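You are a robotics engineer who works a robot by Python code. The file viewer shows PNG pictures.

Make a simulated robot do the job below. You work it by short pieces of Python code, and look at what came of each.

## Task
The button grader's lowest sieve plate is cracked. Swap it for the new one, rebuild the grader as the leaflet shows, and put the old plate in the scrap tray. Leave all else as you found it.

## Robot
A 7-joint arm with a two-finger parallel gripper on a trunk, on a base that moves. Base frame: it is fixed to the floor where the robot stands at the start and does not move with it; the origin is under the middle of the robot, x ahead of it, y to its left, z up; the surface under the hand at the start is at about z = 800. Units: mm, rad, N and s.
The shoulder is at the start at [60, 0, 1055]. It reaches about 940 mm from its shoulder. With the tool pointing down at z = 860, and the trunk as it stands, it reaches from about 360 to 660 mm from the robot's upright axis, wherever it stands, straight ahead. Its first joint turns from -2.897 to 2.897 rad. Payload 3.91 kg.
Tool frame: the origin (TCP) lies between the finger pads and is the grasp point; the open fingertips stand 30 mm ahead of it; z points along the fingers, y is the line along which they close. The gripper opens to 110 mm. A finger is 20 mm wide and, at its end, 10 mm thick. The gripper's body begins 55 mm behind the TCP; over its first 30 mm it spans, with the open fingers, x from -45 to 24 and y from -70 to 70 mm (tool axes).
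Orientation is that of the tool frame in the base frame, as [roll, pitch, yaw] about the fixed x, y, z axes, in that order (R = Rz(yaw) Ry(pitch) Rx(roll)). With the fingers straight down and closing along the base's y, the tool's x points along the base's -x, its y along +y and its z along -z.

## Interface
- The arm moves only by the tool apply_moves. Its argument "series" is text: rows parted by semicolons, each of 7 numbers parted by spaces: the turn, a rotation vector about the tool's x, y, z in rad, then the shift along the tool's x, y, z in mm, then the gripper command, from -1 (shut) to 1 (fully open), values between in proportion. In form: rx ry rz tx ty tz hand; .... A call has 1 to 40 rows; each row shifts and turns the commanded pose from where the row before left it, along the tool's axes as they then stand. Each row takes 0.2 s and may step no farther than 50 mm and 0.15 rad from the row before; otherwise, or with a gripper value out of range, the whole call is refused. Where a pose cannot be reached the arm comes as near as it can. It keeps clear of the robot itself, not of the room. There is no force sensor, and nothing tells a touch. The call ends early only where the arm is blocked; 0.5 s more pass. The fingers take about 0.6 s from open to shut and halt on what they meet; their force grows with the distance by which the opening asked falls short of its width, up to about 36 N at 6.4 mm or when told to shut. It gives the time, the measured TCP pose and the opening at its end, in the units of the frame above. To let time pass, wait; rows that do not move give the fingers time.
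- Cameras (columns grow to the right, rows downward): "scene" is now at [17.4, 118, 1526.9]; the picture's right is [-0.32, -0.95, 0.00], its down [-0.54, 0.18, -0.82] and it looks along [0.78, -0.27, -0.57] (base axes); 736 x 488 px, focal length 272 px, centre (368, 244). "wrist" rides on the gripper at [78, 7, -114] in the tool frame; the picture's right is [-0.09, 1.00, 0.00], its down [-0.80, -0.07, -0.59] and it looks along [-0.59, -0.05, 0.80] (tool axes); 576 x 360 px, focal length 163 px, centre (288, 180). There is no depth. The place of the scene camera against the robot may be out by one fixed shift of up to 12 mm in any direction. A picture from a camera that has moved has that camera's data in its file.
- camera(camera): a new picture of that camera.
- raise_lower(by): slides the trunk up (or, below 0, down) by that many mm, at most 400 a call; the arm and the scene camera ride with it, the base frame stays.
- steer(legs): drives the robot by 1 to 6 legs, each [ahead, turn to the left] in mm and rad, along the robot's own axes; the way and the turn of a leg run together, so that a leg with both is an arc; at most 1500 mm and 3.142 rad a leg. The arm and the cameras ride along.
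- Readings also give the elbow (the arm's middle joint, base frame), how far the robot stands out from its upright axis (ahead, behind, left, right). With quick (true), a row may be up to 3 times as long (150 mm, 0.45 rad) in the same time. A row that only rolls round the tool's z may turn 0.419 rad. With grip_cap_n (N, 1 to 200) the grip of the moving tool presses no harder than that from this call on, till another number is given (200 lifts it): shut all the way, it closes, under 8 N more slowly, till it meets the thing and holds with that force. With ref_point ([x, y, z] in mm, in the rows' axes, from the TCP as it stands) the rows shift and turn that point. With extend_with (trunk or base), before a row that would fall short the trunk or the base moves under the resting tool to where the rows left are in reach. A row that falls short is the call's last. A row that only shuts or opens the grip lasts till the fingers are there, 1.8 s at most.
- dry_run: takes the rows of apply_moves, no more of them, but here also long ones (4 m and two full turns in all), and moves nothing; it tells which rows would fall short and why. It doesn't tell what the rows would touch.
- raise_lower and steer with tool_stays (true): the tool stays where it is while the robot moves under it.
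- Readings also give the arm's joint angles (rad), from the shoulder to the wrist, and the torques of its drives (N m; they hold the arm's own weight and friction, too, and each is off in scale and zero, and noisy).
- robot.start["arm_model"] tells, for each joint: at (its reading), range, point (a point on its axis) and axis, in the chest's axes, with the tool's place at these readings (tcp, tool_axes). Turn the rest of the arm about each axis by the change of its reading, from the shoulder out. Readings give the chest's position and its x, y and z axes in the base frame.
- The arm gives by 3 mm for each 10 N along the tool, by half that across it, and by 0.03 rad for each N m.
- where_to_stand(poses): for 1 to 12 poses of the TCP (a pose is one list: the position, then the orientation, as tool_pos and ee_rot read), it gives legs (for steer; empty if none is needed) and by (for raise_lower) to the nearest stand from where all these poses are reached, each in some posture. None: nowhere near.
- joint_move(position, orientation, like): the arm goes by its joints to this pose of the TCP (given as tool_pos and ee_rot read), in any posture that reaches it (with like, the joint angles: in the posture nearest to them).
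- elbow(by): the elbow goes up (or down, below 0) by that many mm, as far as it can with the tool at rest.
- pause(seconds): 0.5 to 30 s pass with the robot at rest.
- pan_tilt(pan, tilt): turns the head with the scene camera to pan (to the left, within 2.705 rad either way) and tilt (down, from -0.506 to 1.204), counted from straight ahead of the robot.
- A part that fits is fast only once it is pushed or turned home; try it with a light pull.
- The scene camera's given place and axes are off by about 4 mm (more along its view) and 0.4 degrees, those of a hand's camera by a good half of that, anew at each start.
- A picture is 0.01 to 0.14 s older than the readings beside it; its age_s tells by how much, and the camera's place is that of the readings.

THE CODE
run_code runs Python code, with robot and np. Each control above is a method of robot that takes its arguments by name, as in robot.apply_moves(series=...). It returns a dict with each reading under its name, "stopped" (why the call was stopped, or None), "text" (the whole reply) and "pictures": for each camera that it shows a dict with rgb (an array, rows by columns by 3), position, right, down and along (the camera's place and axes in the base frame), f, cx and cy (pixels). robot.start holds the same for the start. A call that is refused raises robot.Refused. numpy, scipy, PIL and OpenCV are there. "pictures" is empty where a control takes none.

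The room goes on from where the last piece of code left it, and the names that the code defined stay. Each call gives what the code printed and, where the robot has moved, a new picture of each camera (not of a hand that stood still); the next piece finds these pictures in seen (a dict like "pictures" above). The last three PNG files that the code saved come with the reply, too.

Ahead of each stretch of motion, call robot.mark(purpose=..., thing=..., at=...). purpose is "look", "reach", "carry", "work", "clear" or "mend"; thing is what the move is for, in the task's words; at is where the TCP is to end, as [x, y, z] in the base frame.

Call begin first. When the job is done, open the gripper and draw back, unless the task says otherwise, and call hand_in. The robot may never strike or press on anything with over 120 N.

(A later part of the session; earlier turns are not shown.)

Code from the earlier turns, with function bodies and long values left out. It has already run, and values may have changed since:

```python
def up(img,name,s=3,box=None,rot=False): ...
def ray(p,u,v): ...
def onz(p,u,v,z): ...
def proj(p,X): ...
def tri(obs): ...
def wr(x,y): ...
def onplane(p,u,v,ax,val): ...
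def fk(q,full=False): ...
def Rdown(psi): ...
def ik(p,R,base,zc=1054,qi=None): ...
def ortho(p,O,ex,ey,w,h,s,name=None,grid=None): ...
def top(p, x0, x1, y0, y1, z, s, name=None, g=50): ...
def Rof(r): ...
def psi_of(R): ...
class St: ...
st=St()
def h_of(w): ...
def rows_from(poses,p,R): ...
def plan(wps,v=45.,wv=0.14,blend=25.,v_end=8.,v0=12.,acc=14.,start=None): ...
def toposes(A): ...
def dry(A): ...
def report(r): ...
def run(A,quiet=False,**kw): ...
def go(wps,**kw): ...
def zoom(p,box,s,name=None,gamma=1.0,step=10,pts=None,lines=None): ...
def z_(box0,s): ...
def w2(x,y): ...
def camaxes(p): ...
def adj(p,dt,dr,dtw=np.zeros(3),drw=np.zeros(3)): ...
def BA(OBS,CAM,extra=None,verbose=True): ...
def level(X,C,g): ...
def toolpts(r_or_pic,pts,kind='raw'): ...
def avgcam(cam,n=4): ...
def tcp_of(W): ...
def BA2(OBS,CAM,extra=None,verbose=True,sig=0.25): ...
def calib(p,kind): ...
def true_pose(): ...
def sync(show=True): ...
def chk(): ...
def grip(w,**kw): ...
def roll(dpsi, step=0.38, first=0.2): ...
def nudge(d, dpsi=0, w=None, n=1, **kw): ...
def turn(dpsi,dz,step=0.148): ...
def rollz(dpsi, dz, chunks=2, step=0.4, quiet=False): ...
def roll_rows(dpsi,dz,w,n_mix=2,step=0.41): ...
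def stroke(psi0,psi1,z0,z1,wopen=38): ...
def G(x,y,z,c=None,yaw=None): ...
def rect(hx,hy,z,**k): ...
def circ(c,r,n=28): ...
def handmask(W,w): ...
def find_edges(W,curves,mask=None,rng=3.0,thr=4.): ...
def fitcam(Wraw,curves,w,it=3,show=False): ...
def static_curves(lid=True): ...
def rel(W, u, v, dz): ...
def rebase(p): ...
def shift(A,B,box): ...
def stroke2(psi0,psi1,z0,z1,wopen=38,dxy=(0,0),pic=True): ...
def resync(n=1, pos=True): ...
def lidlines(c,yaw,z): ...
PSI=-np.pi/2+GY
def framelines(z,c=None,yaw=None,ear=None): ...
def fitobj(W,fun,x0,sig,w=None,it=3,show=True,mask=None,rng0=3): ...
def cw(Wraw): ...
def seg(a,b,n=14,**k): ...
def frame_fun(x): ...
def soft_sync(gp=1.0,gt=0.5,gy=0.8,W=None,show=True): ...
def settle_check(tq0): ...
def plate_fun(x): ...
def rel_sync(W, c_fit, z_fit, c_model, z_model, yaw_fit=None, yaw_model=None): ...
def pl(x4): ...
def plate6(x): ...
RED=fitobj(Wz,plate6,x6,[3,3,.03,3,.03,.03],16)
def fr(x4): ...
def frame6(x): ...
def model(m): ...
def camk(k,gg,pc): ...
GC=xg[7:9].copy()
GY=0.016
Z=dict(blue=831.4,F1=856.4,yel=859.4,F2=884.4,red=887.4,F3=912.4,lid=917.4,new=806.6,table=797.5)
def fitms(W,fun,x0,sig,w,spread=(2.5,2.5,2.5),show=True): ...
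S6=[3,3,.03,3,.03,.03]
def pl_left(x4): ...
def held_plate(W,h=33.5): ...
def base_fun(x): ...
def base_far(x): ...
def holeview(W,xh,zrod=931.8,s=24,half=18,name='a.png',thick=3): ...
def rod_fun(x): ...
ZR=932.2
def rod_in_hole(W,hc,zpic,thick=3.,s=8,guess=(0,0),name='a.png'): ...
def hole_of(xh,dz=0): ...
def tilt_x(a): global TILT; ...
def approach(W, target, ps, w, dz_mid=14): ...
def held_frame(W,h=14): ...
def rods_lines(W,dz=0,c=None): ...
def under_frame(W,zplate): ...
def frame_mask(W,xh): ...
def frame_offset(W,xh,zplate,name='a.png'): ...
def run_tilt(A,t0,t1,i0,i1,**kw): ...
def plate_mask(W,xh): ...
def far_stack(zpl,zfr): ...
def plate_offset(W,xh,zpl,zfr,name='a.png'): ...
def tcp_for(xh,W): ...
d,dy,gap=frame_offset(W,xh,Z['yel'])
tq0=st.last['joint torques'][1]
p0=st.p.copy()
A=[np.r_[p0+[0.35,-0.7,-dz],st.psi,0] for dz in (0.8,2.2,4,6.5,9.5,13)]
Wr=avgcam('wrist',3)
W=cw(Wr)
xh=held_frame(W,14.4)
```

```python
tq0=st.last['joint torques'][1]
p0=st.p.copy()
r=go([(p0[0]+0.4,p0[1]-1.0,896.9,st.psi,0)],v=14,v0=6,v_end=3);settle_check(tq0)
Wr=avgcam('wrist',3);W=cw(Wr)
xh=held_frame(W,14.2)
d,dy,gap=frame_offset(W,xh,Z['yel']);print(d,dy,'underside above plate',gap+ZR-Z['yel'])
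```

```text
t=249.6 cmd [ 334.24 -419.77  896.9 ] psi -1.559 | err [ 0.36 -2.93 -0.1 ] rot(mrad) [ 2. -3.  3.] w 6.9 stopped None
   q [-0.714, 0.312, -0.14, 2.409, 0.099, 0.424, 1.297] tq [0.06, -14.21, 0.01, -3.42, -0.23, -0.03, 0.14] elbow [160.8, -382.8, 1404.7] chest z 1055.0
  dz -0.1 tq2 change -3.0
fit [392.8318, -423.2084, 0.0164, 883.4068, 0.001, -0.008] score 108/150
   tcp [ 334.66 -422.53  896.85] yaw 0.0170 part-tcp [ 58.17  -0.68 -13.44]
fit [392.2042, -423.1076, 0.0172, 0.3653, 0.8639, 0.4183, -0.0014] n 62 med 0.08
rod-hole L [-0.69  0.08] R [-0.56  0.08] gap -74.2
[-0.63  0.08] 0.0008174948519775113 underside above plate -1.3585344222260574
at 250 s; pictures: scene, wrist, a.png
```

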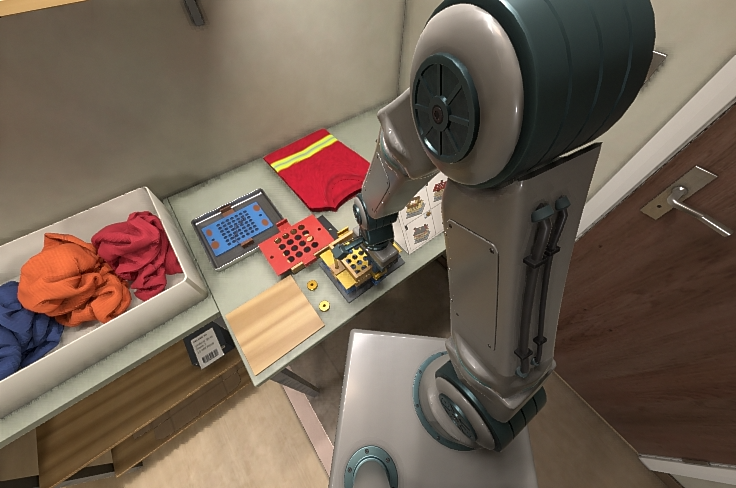

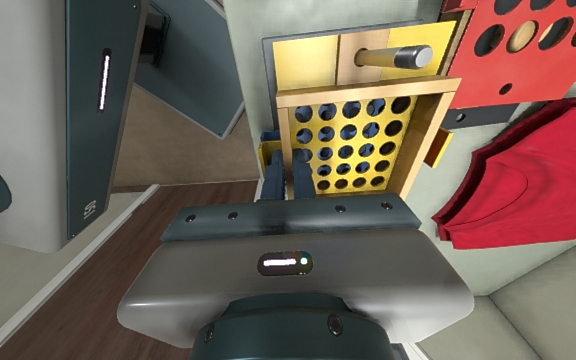

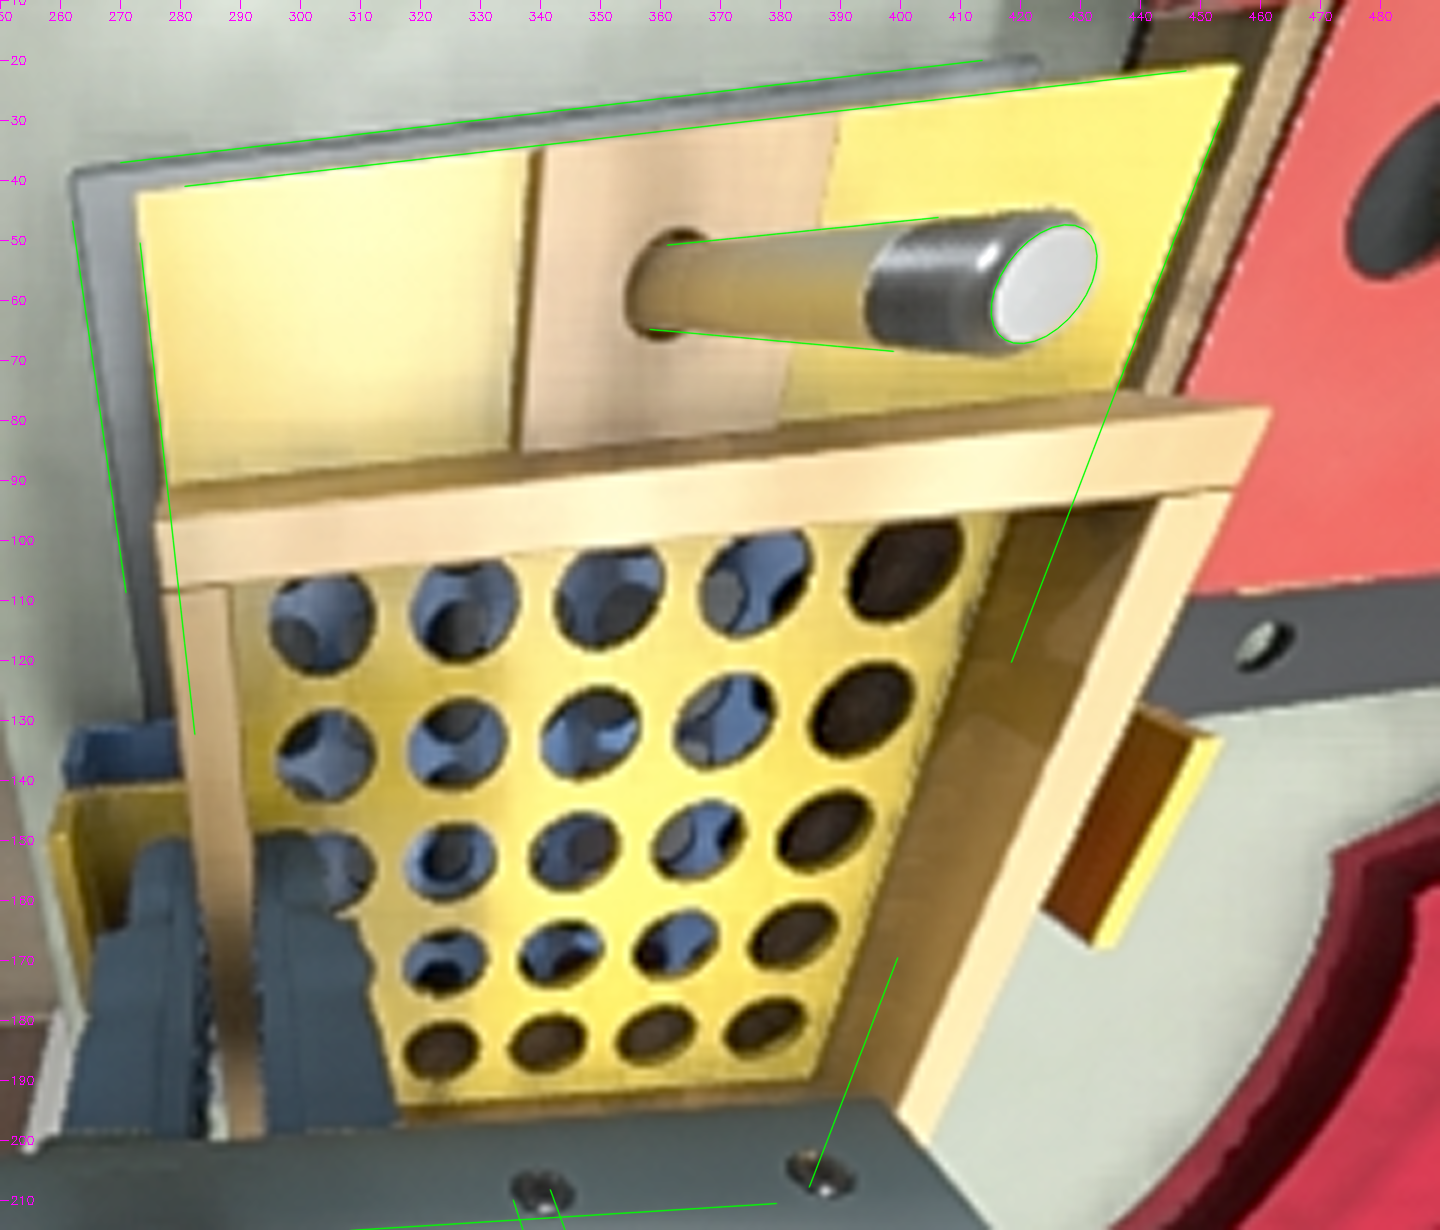

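```python
robot.mark(purpose='clear',thing='second frame',at=[336,-422,940])
grip(17)
Wr=avgcam('wrist',2);W=cw(Wr);xf=fitms(W,frame6,[*GC,GY,Z['F2'],0,0],S6,17);print(W['tcp'])
soft_sync(W=W)
p0=st.p.copy()
LPr=G(84.2,0,0,c=RED[:2],yaw=0.012);ps=-np.pi/2+0.012
A1=plan([(p0[0],p0[1],925,st.psi,17,25),(p0[0]+30,p0[1]+5,947,st.psi,17),(470,-372,947,ps,17),(LPr[0]-14,LPr[1]-5,915,ps,17),(LPr[0],LPr[1],889,ps,17,25)],v=45,blend=[12,22,30,15],v_end=6)
print(A1[:,:3].round(0))
robot.mark(purpose='reach',thing='red plate',at=[LPr[0],LPr[1],864])
r=run_tilt(A1,-0.003,-0.016,4,len(A1)-3)
Wr=avgcam('wrist',4);W=cw(Wr)
xy=fitms(W,plate6,[*RED[:2],0.012,830,-0.014,0],S6,17);print(W['tcp'],psi_of(W['R'])+np.pi/2)
_=zoom(W,(90,10,400,215),5,'a.png',0.8,lines=plate6(xy))
```

```text
grip -> 16.7 t 250.1 None
fit [392.7714, -423.2165, 0.0165, 883.301, 0.0004, -0.0062] score 121/168
[ 334.63 -422.59  896.59]
sync d [ 0.32 -2.87 -0.31] [-1.  -2.4  5.4]
[[ 335. -423.  914.]
 [ 351. -420.  937.]
 [ 388. -408.  947.]
 [ 426. -391.  947.]
 [ 465. -374.  946.]
 [ 503. -357.  940.]
 [ 541. -340.  932.]
 [ 579. -324.  924.]
 [ 611. -309.  916.]
 [ 627. -303.  899.]
 [ 633. -301.  889.]]
t=252.8 cmd [ 632.63 -300.93  889.  ] psi -1.559 | err [-1.63  1.73  1.9 ] rot(mrad) [ 6. -2. -4.] w 16.7 stopped None
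   q [-0.923, 0.888, -0.106, 1.299, 0.087, 0.96, 1.621] tq [0.1, -28.73, -0.21, -5.78, -0.01, 0.04, 0.05] elbow [323.1, -317.4, 1266.3] chest z 1054.9
fit [547.911, -302.52, 0.0106, 831.2774, -0.0155, -0.0002] score 100/127
[ 631.06 -300.38  890.95] 0.0068144705061292665
at 253 s; pictures: scene, wrist, a.png
```

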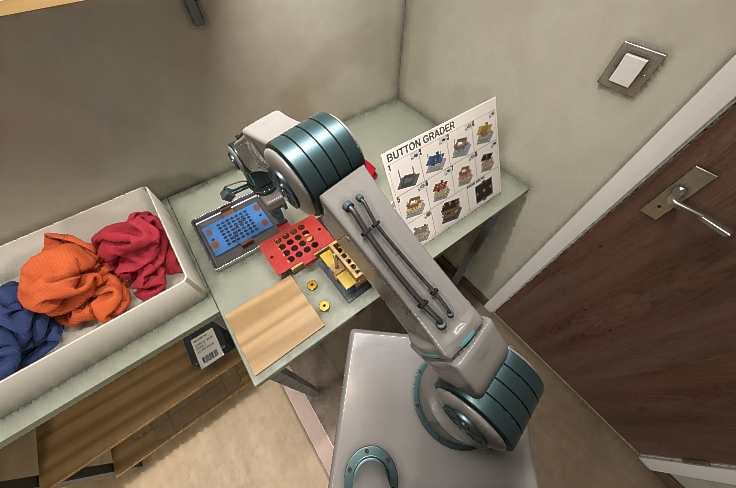

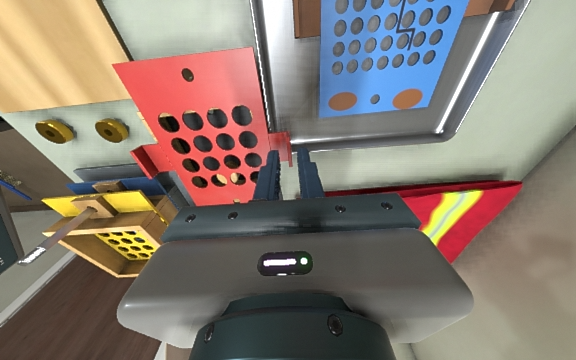

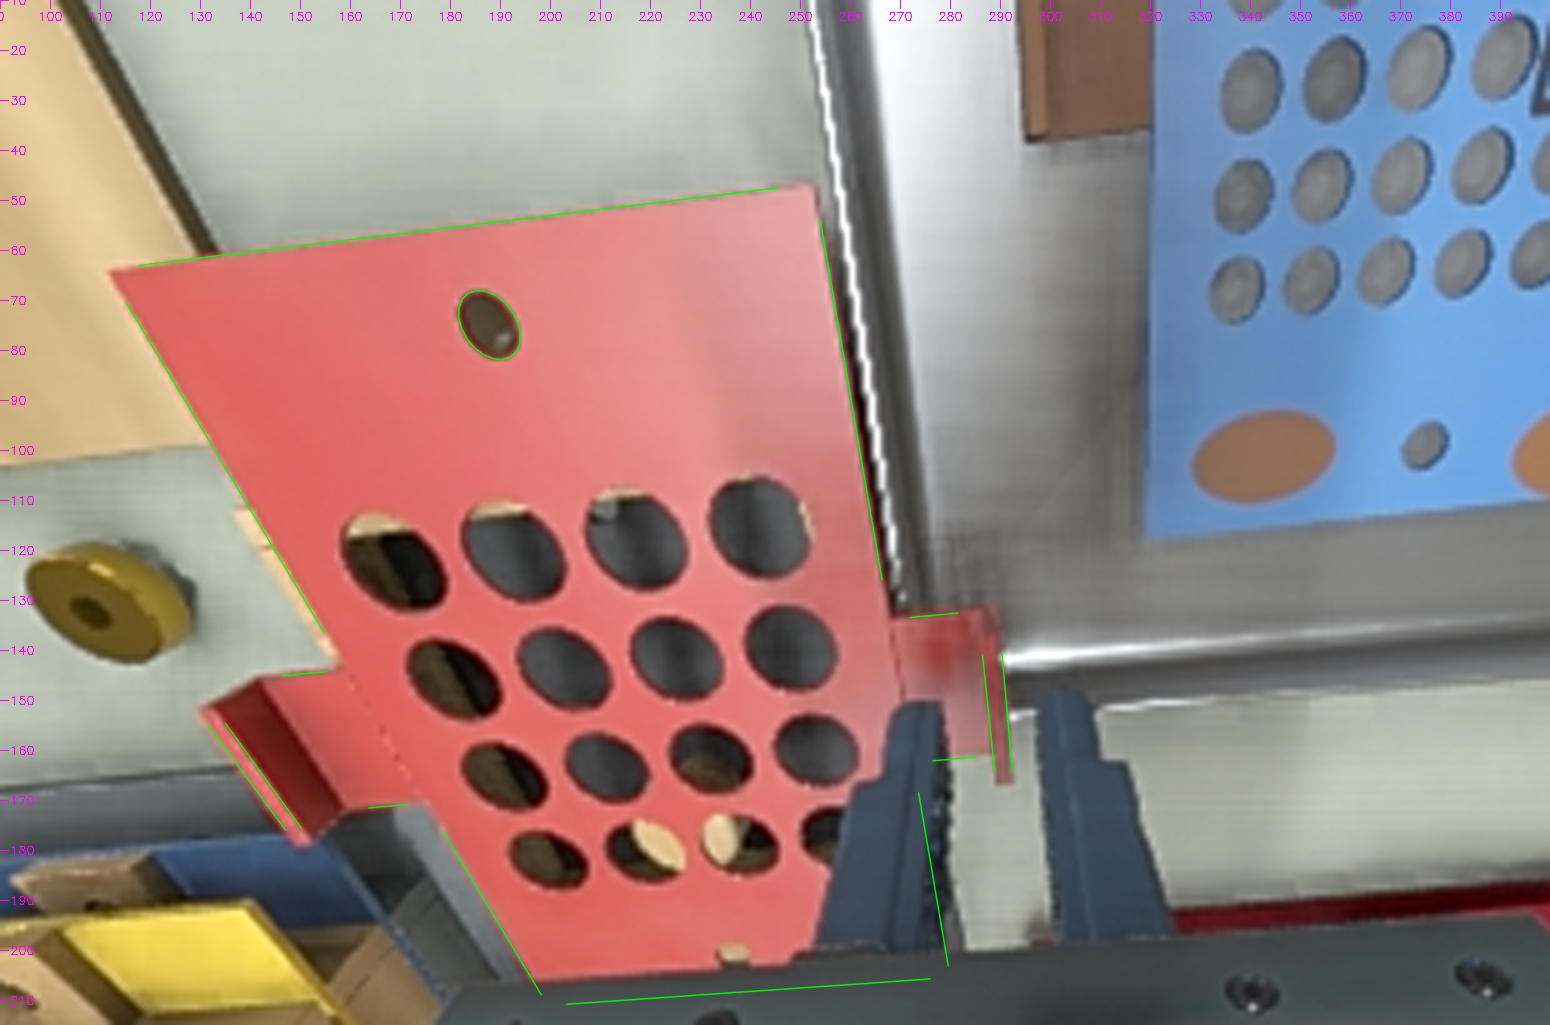

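```python
t=G(84.2-1.0,0,xy[3]-84.2*xy[5]+32.6,c=xy[:2],yaw=xy[2])
ps=st.psi+(xy[2]-(psi_of(W['R'])+np.pi/2))
approach(W,t,ps,17)
Wr=avgcam('wrist',3);W=cw(Wr)
x2=fitms(W,plate6,xy,S6,17);print('tcp',W['tcp'],'part-tcp',np.r_[x2[:2],x2[3]]-W['tcp'],'yaw',psi_of(W['R'])+np.pi/2)
off=G(84.2,0,0,c=x2[:2],yaw=x2[2])[:2]-W['tcp'][:2];print('lip - tcp',off);xh=x2
if abs(off[0])<2.2 and abs(off[1])<4 and 30.5<W['tcp'][2]-x2[3]<35:
    grip(0)
    Wr=avgcam('wrist',3);W=cw(Wr);xh=held_plate(W,33)
_=zoom(W,(50,10,370,215),5,'a.png',0.8,lines=plate6(xh))
```

```text
approach by [  0.05  -1.26 -27.05]
t=253.8 cmd [ 632.67 -302.19  861.95] psi -1.555 | err [-0.37 -0.01  2.25] rot(mrad) [ 7. -1.  0.] w 16.9 stopped None
   q [-0.918, 0.929, -0.101, 1.302, 0.089, 0.916, 1.611] tq [-0.26, -27.17, -0.24, -5.9, -0.09, 0.26, 0.08] elbow [331.2, -320.0, 1249.3] chest z 1054.9
fit [547.5926, -303.1017, 0.0125, 830.7334, -0.0131, 0.0069] score 85/122
tcp [ 631.48 -302.27  864.26] part-tcp [-83.89  -0.84 -33.53] yaw 0.016415671334712556
lip - tcp [0.3  0.22]
grip -> 3.5 t 254.3 None
fit [548.9792, -302.71, 0.0134, 830.3608, -0.0073, 0.0069] score 75/105
   tcp [ 633.26 -301.67  863.71] yaw 0.0154 part-tcp [-84.28  -1.04 -33.35]
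at 254 s; pictures: scene, wrist, a.png
```

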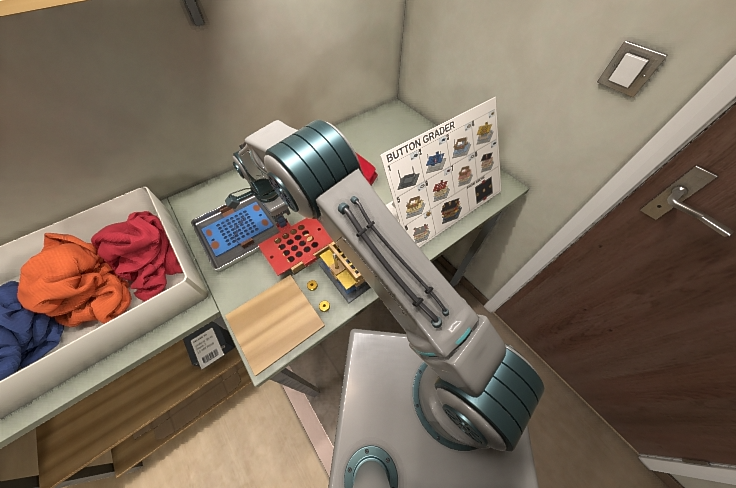

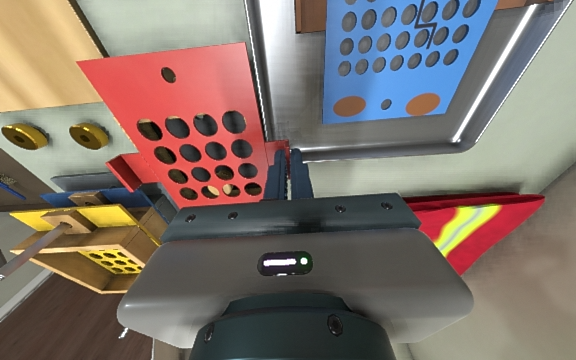

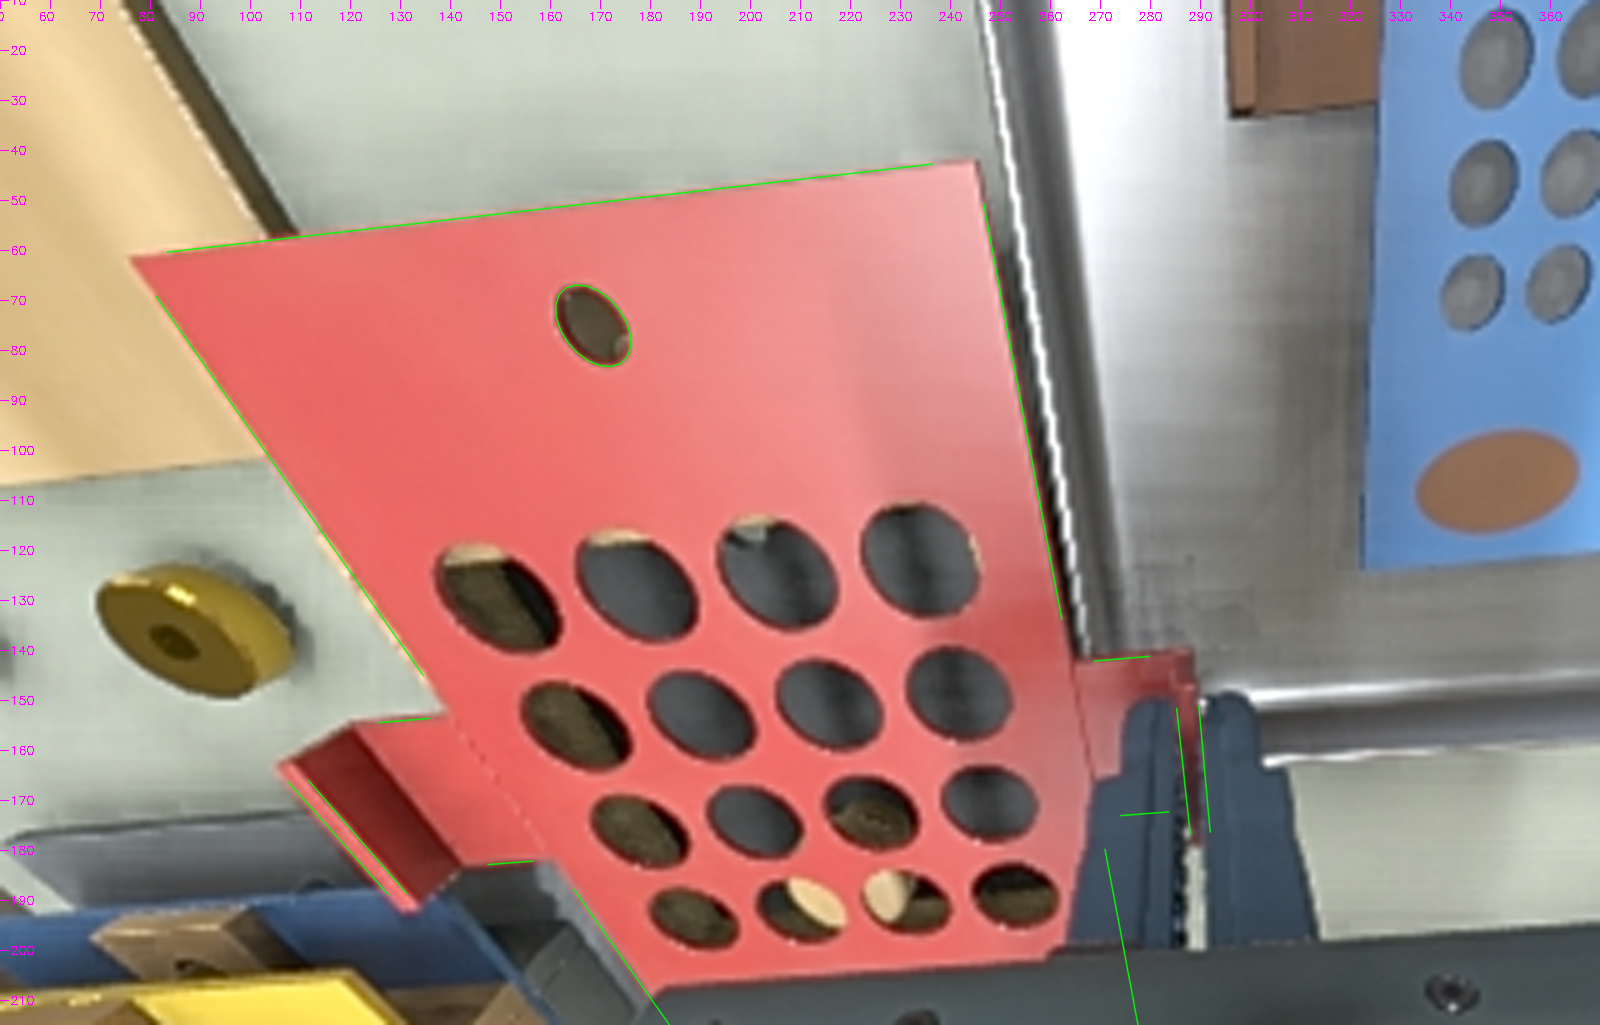

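```python
T,pT=tcp_for(xh,W);print(T,pT,PSI)
p0=st.p.copy()
robot.mark(purpose='carry',thing='red plate, onto the rods',at=[T[0],T[1],921])
A1=plan([(p0[0],p0[1],895,st.psi,0,20),(p0[0]-5,p0[1]-5,988,st.psi,0,36),(T[0]+15,T[1]+12,994,PSI+0.001,0,36),(T[0],T[1],976,PSI+0.001,0,15)],v=36,v0=6,blend=[10,25,12],v_end=5)
print(A1[:,:3].round(0))
r=run_tilt(A1,-0.016,-0.008,2,7)
Wr=avgcam('wrist',4);W=cw(Wr);xh=held_plate(W,33.6)
d,dy,gap,xs=plate_offset(W,xh,Z['yel'],Z['F2'],'a.png')
```

```text
[ 476.61 -421.23] -1.552786383047032 -1.5547963267948965
[[ 633. -302.  873.]
 [ 633. -302.  893.]
 [ 631. -304.  921.]
 [ 629. -305.  954.]
 [ 621. -312.  984.]
 [ 595. -332.  989.]
 [ 569. -351.  991.]
 [ 542. -371.  992.]
 [ 516. -391.  993.]
 [ 493. -408.  992.]
 [ 482. -417.  983.]
 [ 477. -421.  976.]]
t=257.1 cmd [ 476.61 -421.23  976.  ] psi -1.554 | err [-0.01  0.63  1.4 ] rot(mrad) [-2.  1. -2.] w 3.5 stopped None
   q [-0.763, 0.41, -0.15, 1.895, 0.068, 0.84, 1.388] tq [-0.24, -20.23, -0.19, -6.13, -0.22, 0.41, 0.1] elbow [196.5, -371.3, 1383.8] chest z 1054.9
fit [392.0433, -421.1331, 0.0155, 942.6239, 0.0024, 0.0041] score 83/106
   tcp [ 476.31 -420.02  977.68] yaw 0.0162 part-tcp [-84.27  -1.11 -35.05]
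fit [392.1727, -422.0798, 0.0155, -0.4819, 0.5952, 0.3402, 0.109, 0.2951] n 76 med 0.15
stack-plate [ 0.13 -0.95] dyaw 0.0000 gap 7.9
at 257 s; pictures: scene, wrist, a.png
```

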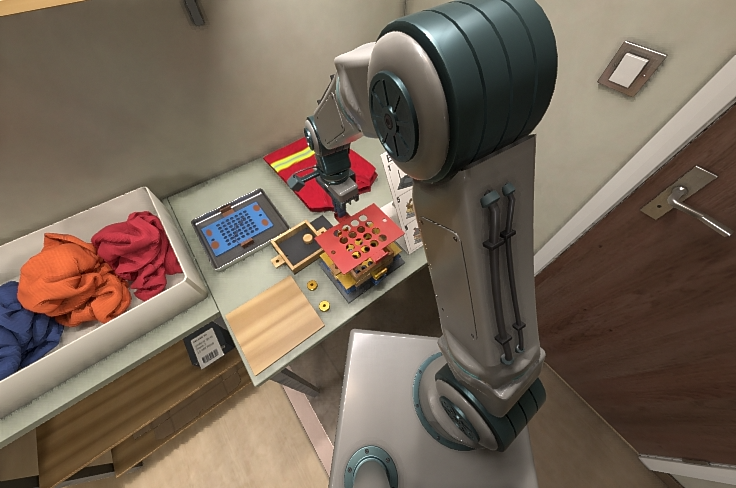

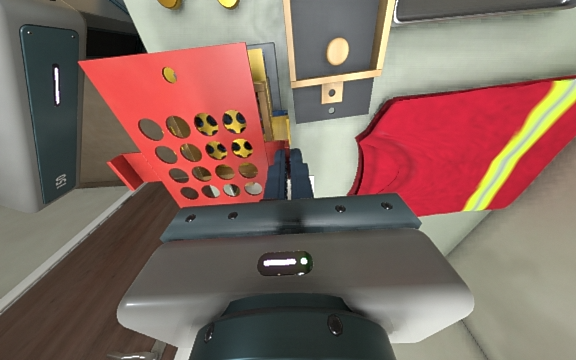

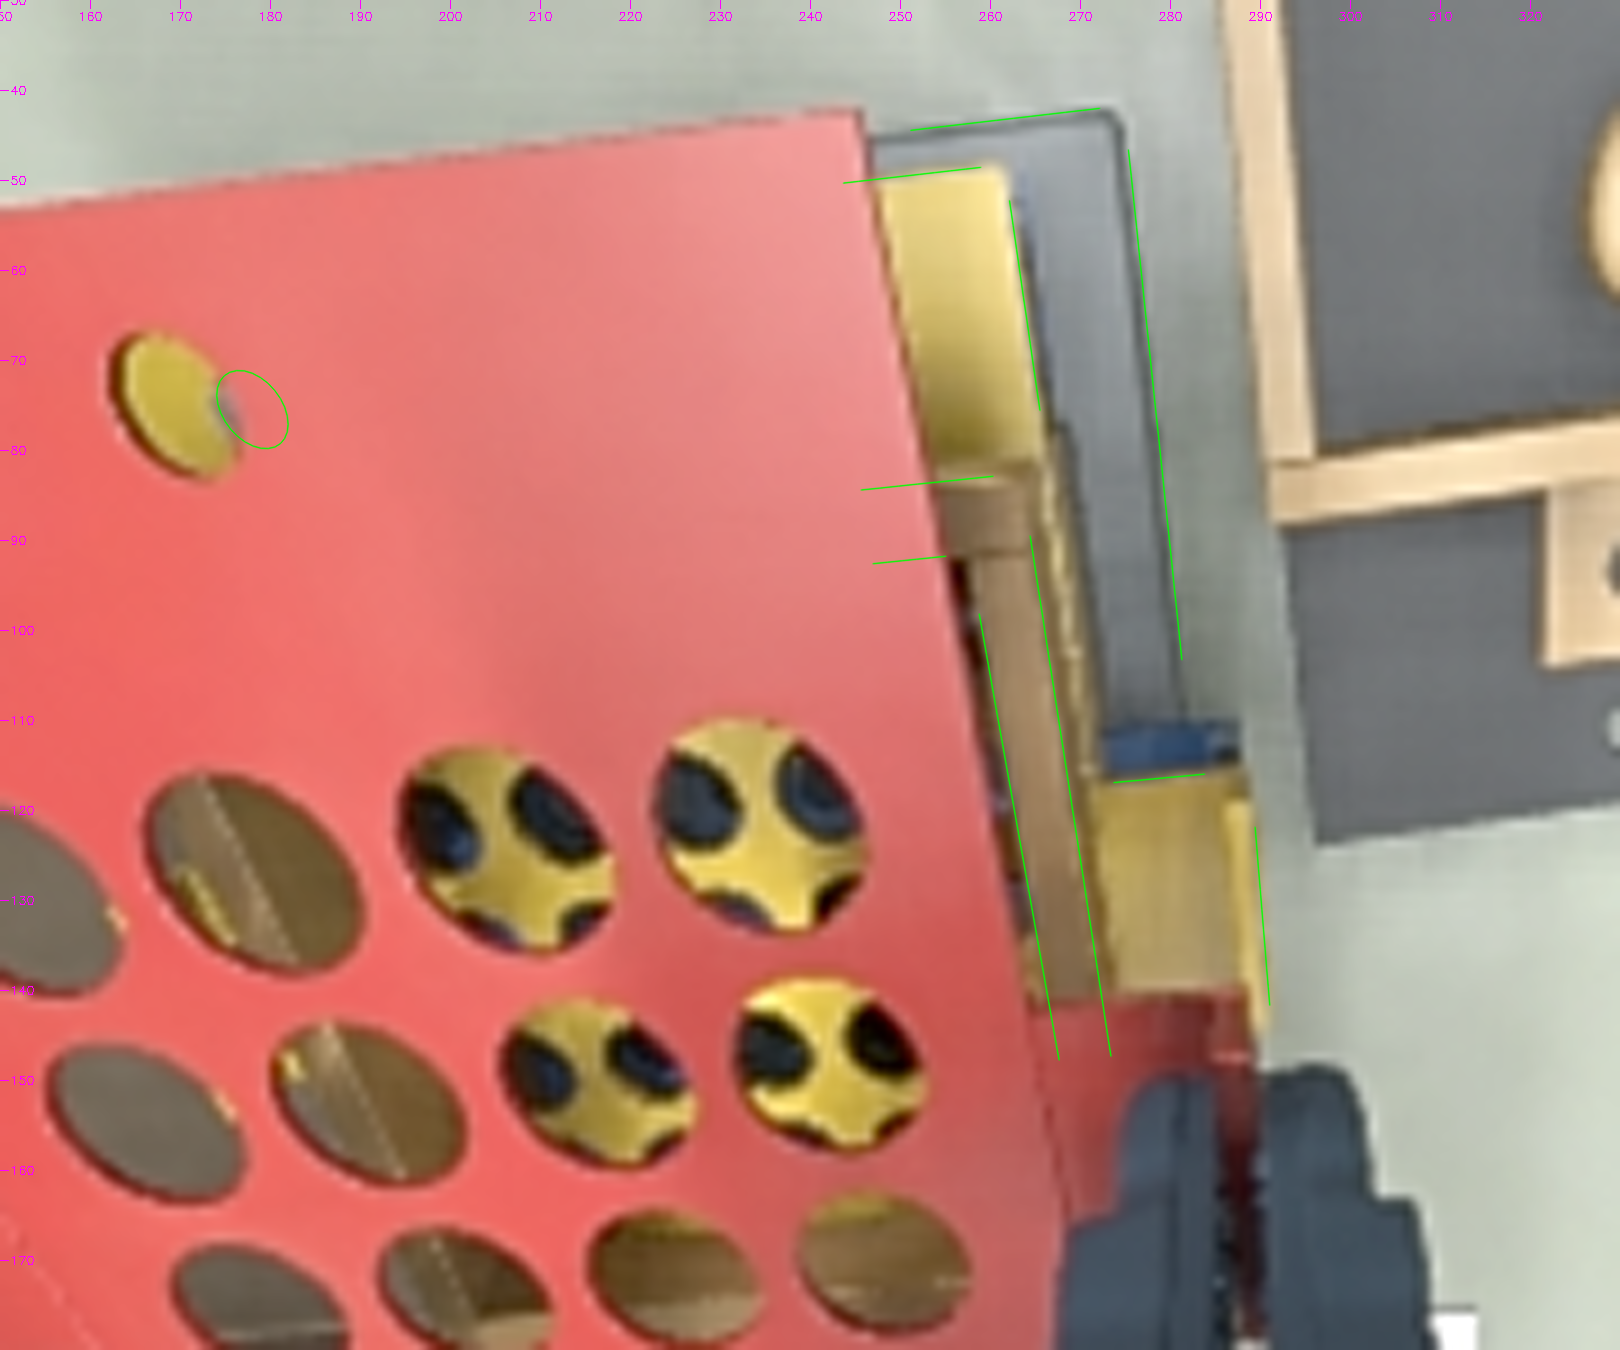

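```python
r=nudge([0.0,-0.8,-5.4],n=2)
Wr=avgcam('wrist',4);W=cw(Wr);xh=held_plate(W,35)
d,dy,gap,xs=plate_offset(W,xh,Z['yel'],Z['F2'],'a.png')
```

```text
t=257.9 cmd [ 476.61 -422.03  970.6 ] psi -1.554 | err [0.39 0.83 2.4 ] rot(mrad) [-2.  1. -2.] w 3.5 stopped None
   q [-0.761, 0.419, -0.148, 1.899, 0.07, 0.829, 1.384] tq [-0.32, -19.26, -0.17, -5.74, -0.11, 0.18, 0.13] elbow [196.3, -374.6, 1386.6] chest z 1054.9
fit [392.0481, -423.0961, 0.0133, 938.2396, 0.0017, 0.0005] score 85/106
   tcp [ 476.31 -422.1   973.14] yaw 0.0146 part-tcp [-84.26  -1.   -34.9 ]
fit [392.2652, -423.4301, 0.0163, -0.3144, 0.6919, 0.3626, 2.3397, 1.9439] n 80 med 0.14
stack-plate [ 0.22 -0.33] dyaw 0.0029 gap 3.4
at 258 s; pictures: scene, wrist, a.png
```

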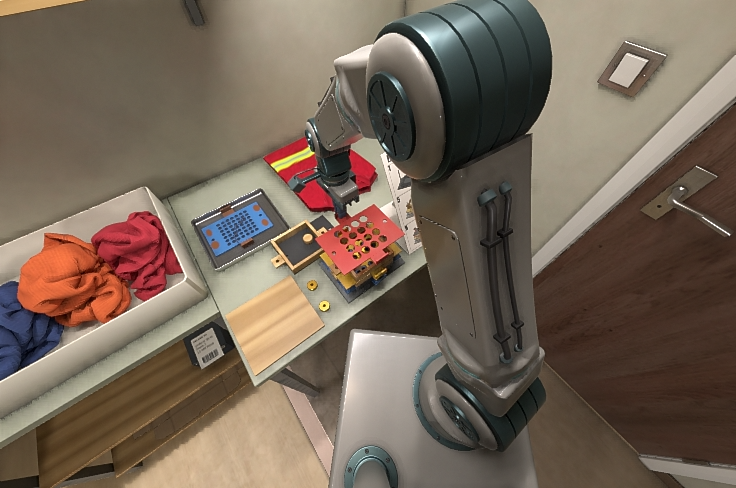

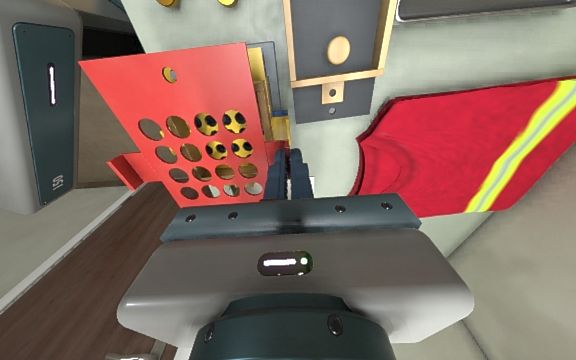

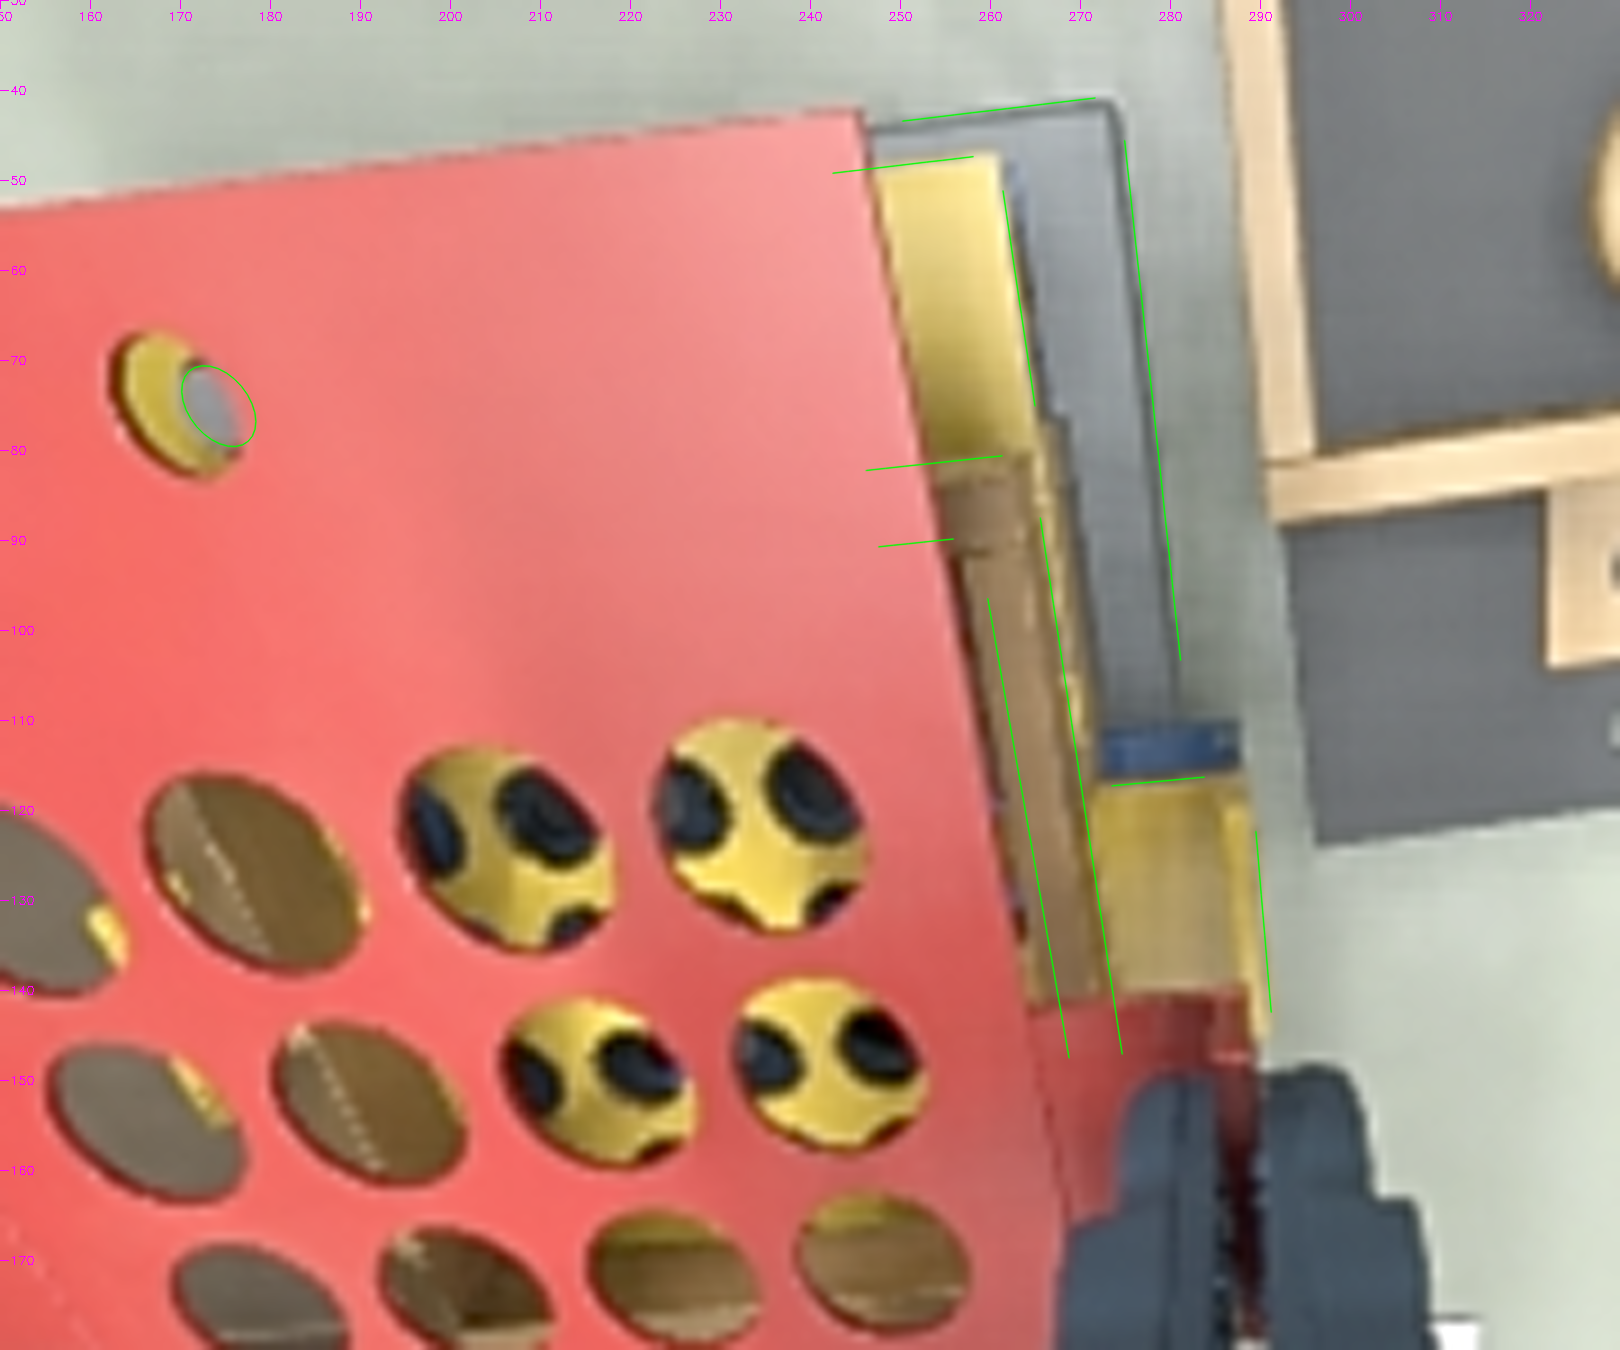

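```python
tq0=st.last['joint torques'][1]
p0=st.p.copy()
A=[np.r_[p0+[0.1,-0.1,-dz],st.psi,0] for dz in (1.5,3.3,5.2,7.5,10,13)]
r=run(A);settle_check(tq0)
Wr=avgcam('wrist',3);W=cw(Wr)
xh=held_plate(W,35)
S=avgcam('scene',3);_=zoom(S,(300,180,420,300),10,'b.png',0.9)
```

```text
t=259.5 cmd [ 476.71 -422.13  957.6 ] psi -1.554 | err [-0.81 -1.47  2.7 ] rot(mrad) [-2.  1. -2.] w 3.5 stopped None
   q [-0.754, 0.438, -0.147, 1.913, 0.075, 0.796, 1.375] tq [0.29, -20.12, -0.18, -5.68, -0.07, 0.19, 0.08] elbow [204.1, -376.4, 1381.6] chest z 1054.9
  dz 2.7 tq2 change -0.9
fit [392.202, -424.9089, 0.0218, 926.4346, -0.0032, -0.0021] score 83/102
   tcp [ 476.26 -423.78  961.08] yaw 0.0189 part-tcp [-84.05  -1.12 -34.65]
at 260 s; pictures: scene, wrist, b.png
```

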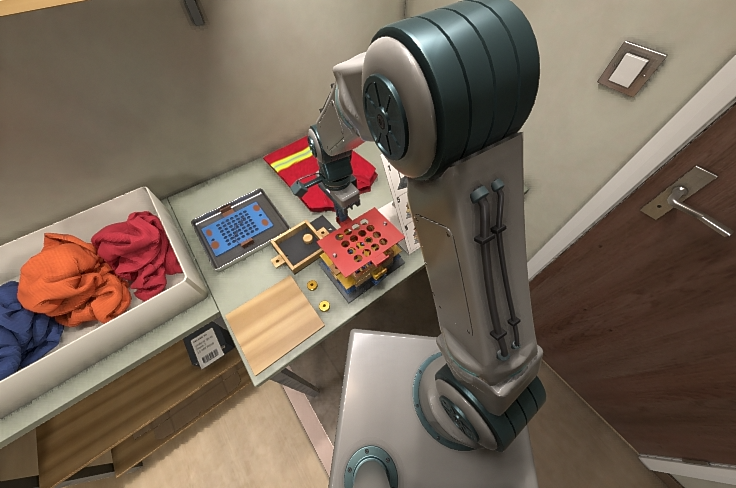

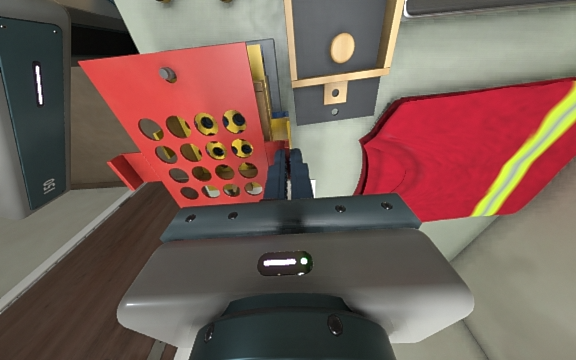

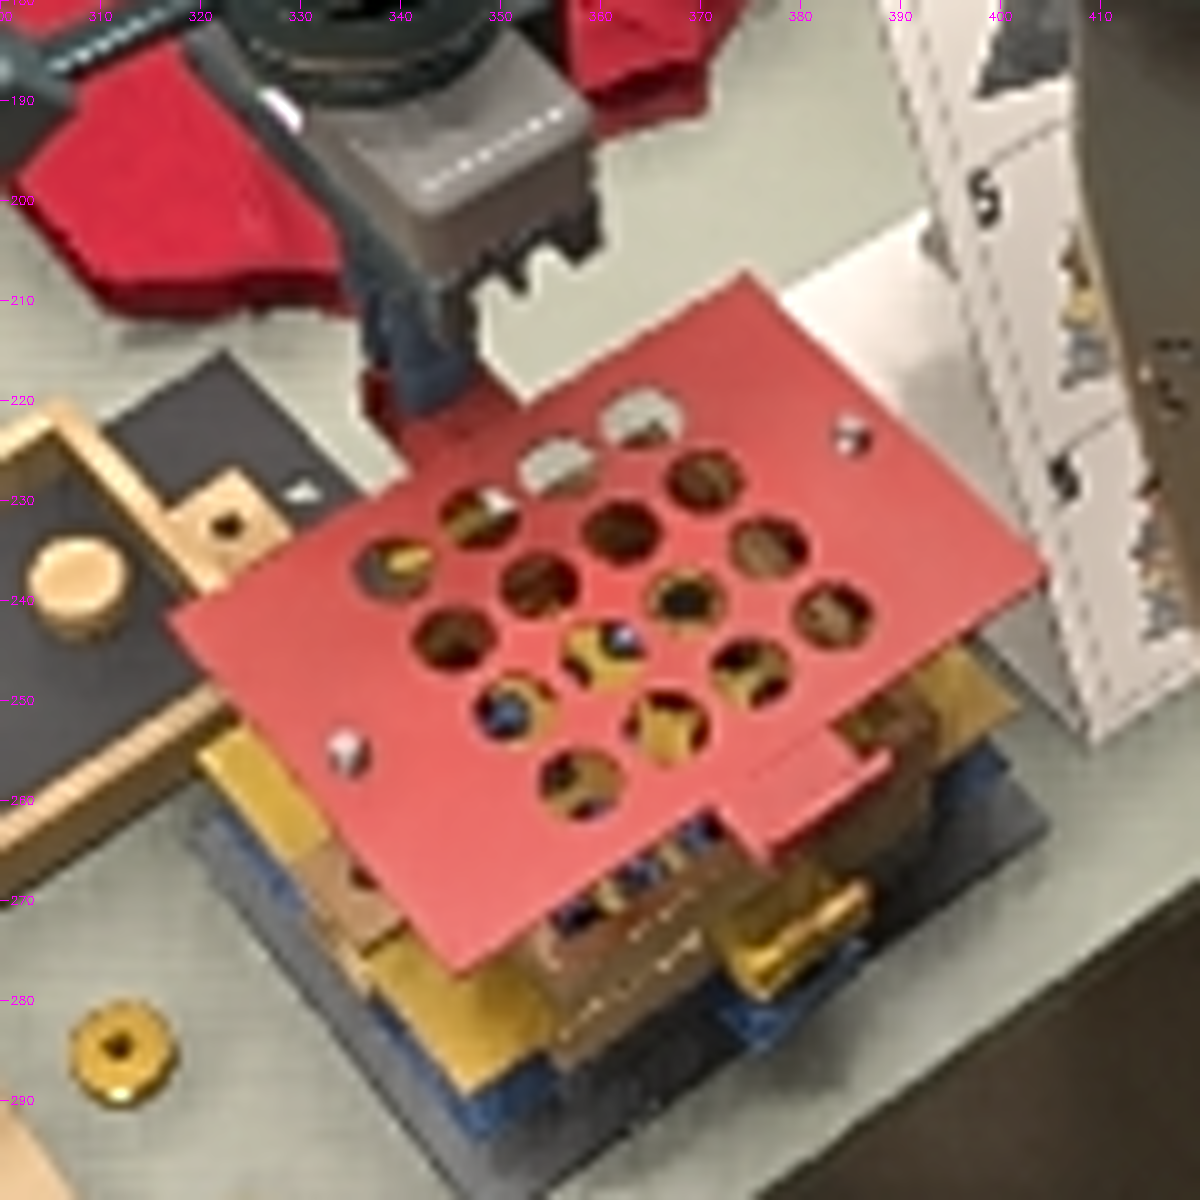

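```python
tq0=st.last['joint torques'][1]
p0=st.p.copy()
r=go([(p0[0]+0.2,p0[1]+1.0,918.9,st.psi,0)],v=13,v0=6,v_end=3);settle_check(tq0)
Wr=avgcam('wrist',3);W=cw(Wr)
xh=held_plate(W,34.5)
_=zoom(W,(50,10,370,215),5,'a.png',0.8,lines=plate6(xh))
```

```text
t=260.7 cmd [ 476.91 -421.13  918.9 ] psi -1.554 | err [-0.01  0.33  2.8 ] rot(mrad) [-2.  6. -2.] w 3.5 stopped None
   q [-0.75, 0.51, -0.136, 1.932, 0.089, 0.709, 1.37] tq [0.73, -19.42, -0.19, -5.09, 0.01, -0.19, 0.01] elbow [229.3, -374.5, 1367.8] chest z 1055.0
  dz 2.8 tq2 change 0.7
fit [392.4785, -420.402, 0.0151, 887.0398, 0.0028, 0.0094] score 86/104
   tcp [ 477.2  -419.15  921.38] yaw 0.0174 part-tcp [-84.72  -1.25 -34.34]
at 261 s; pictures: scene, wrist, a.png
```

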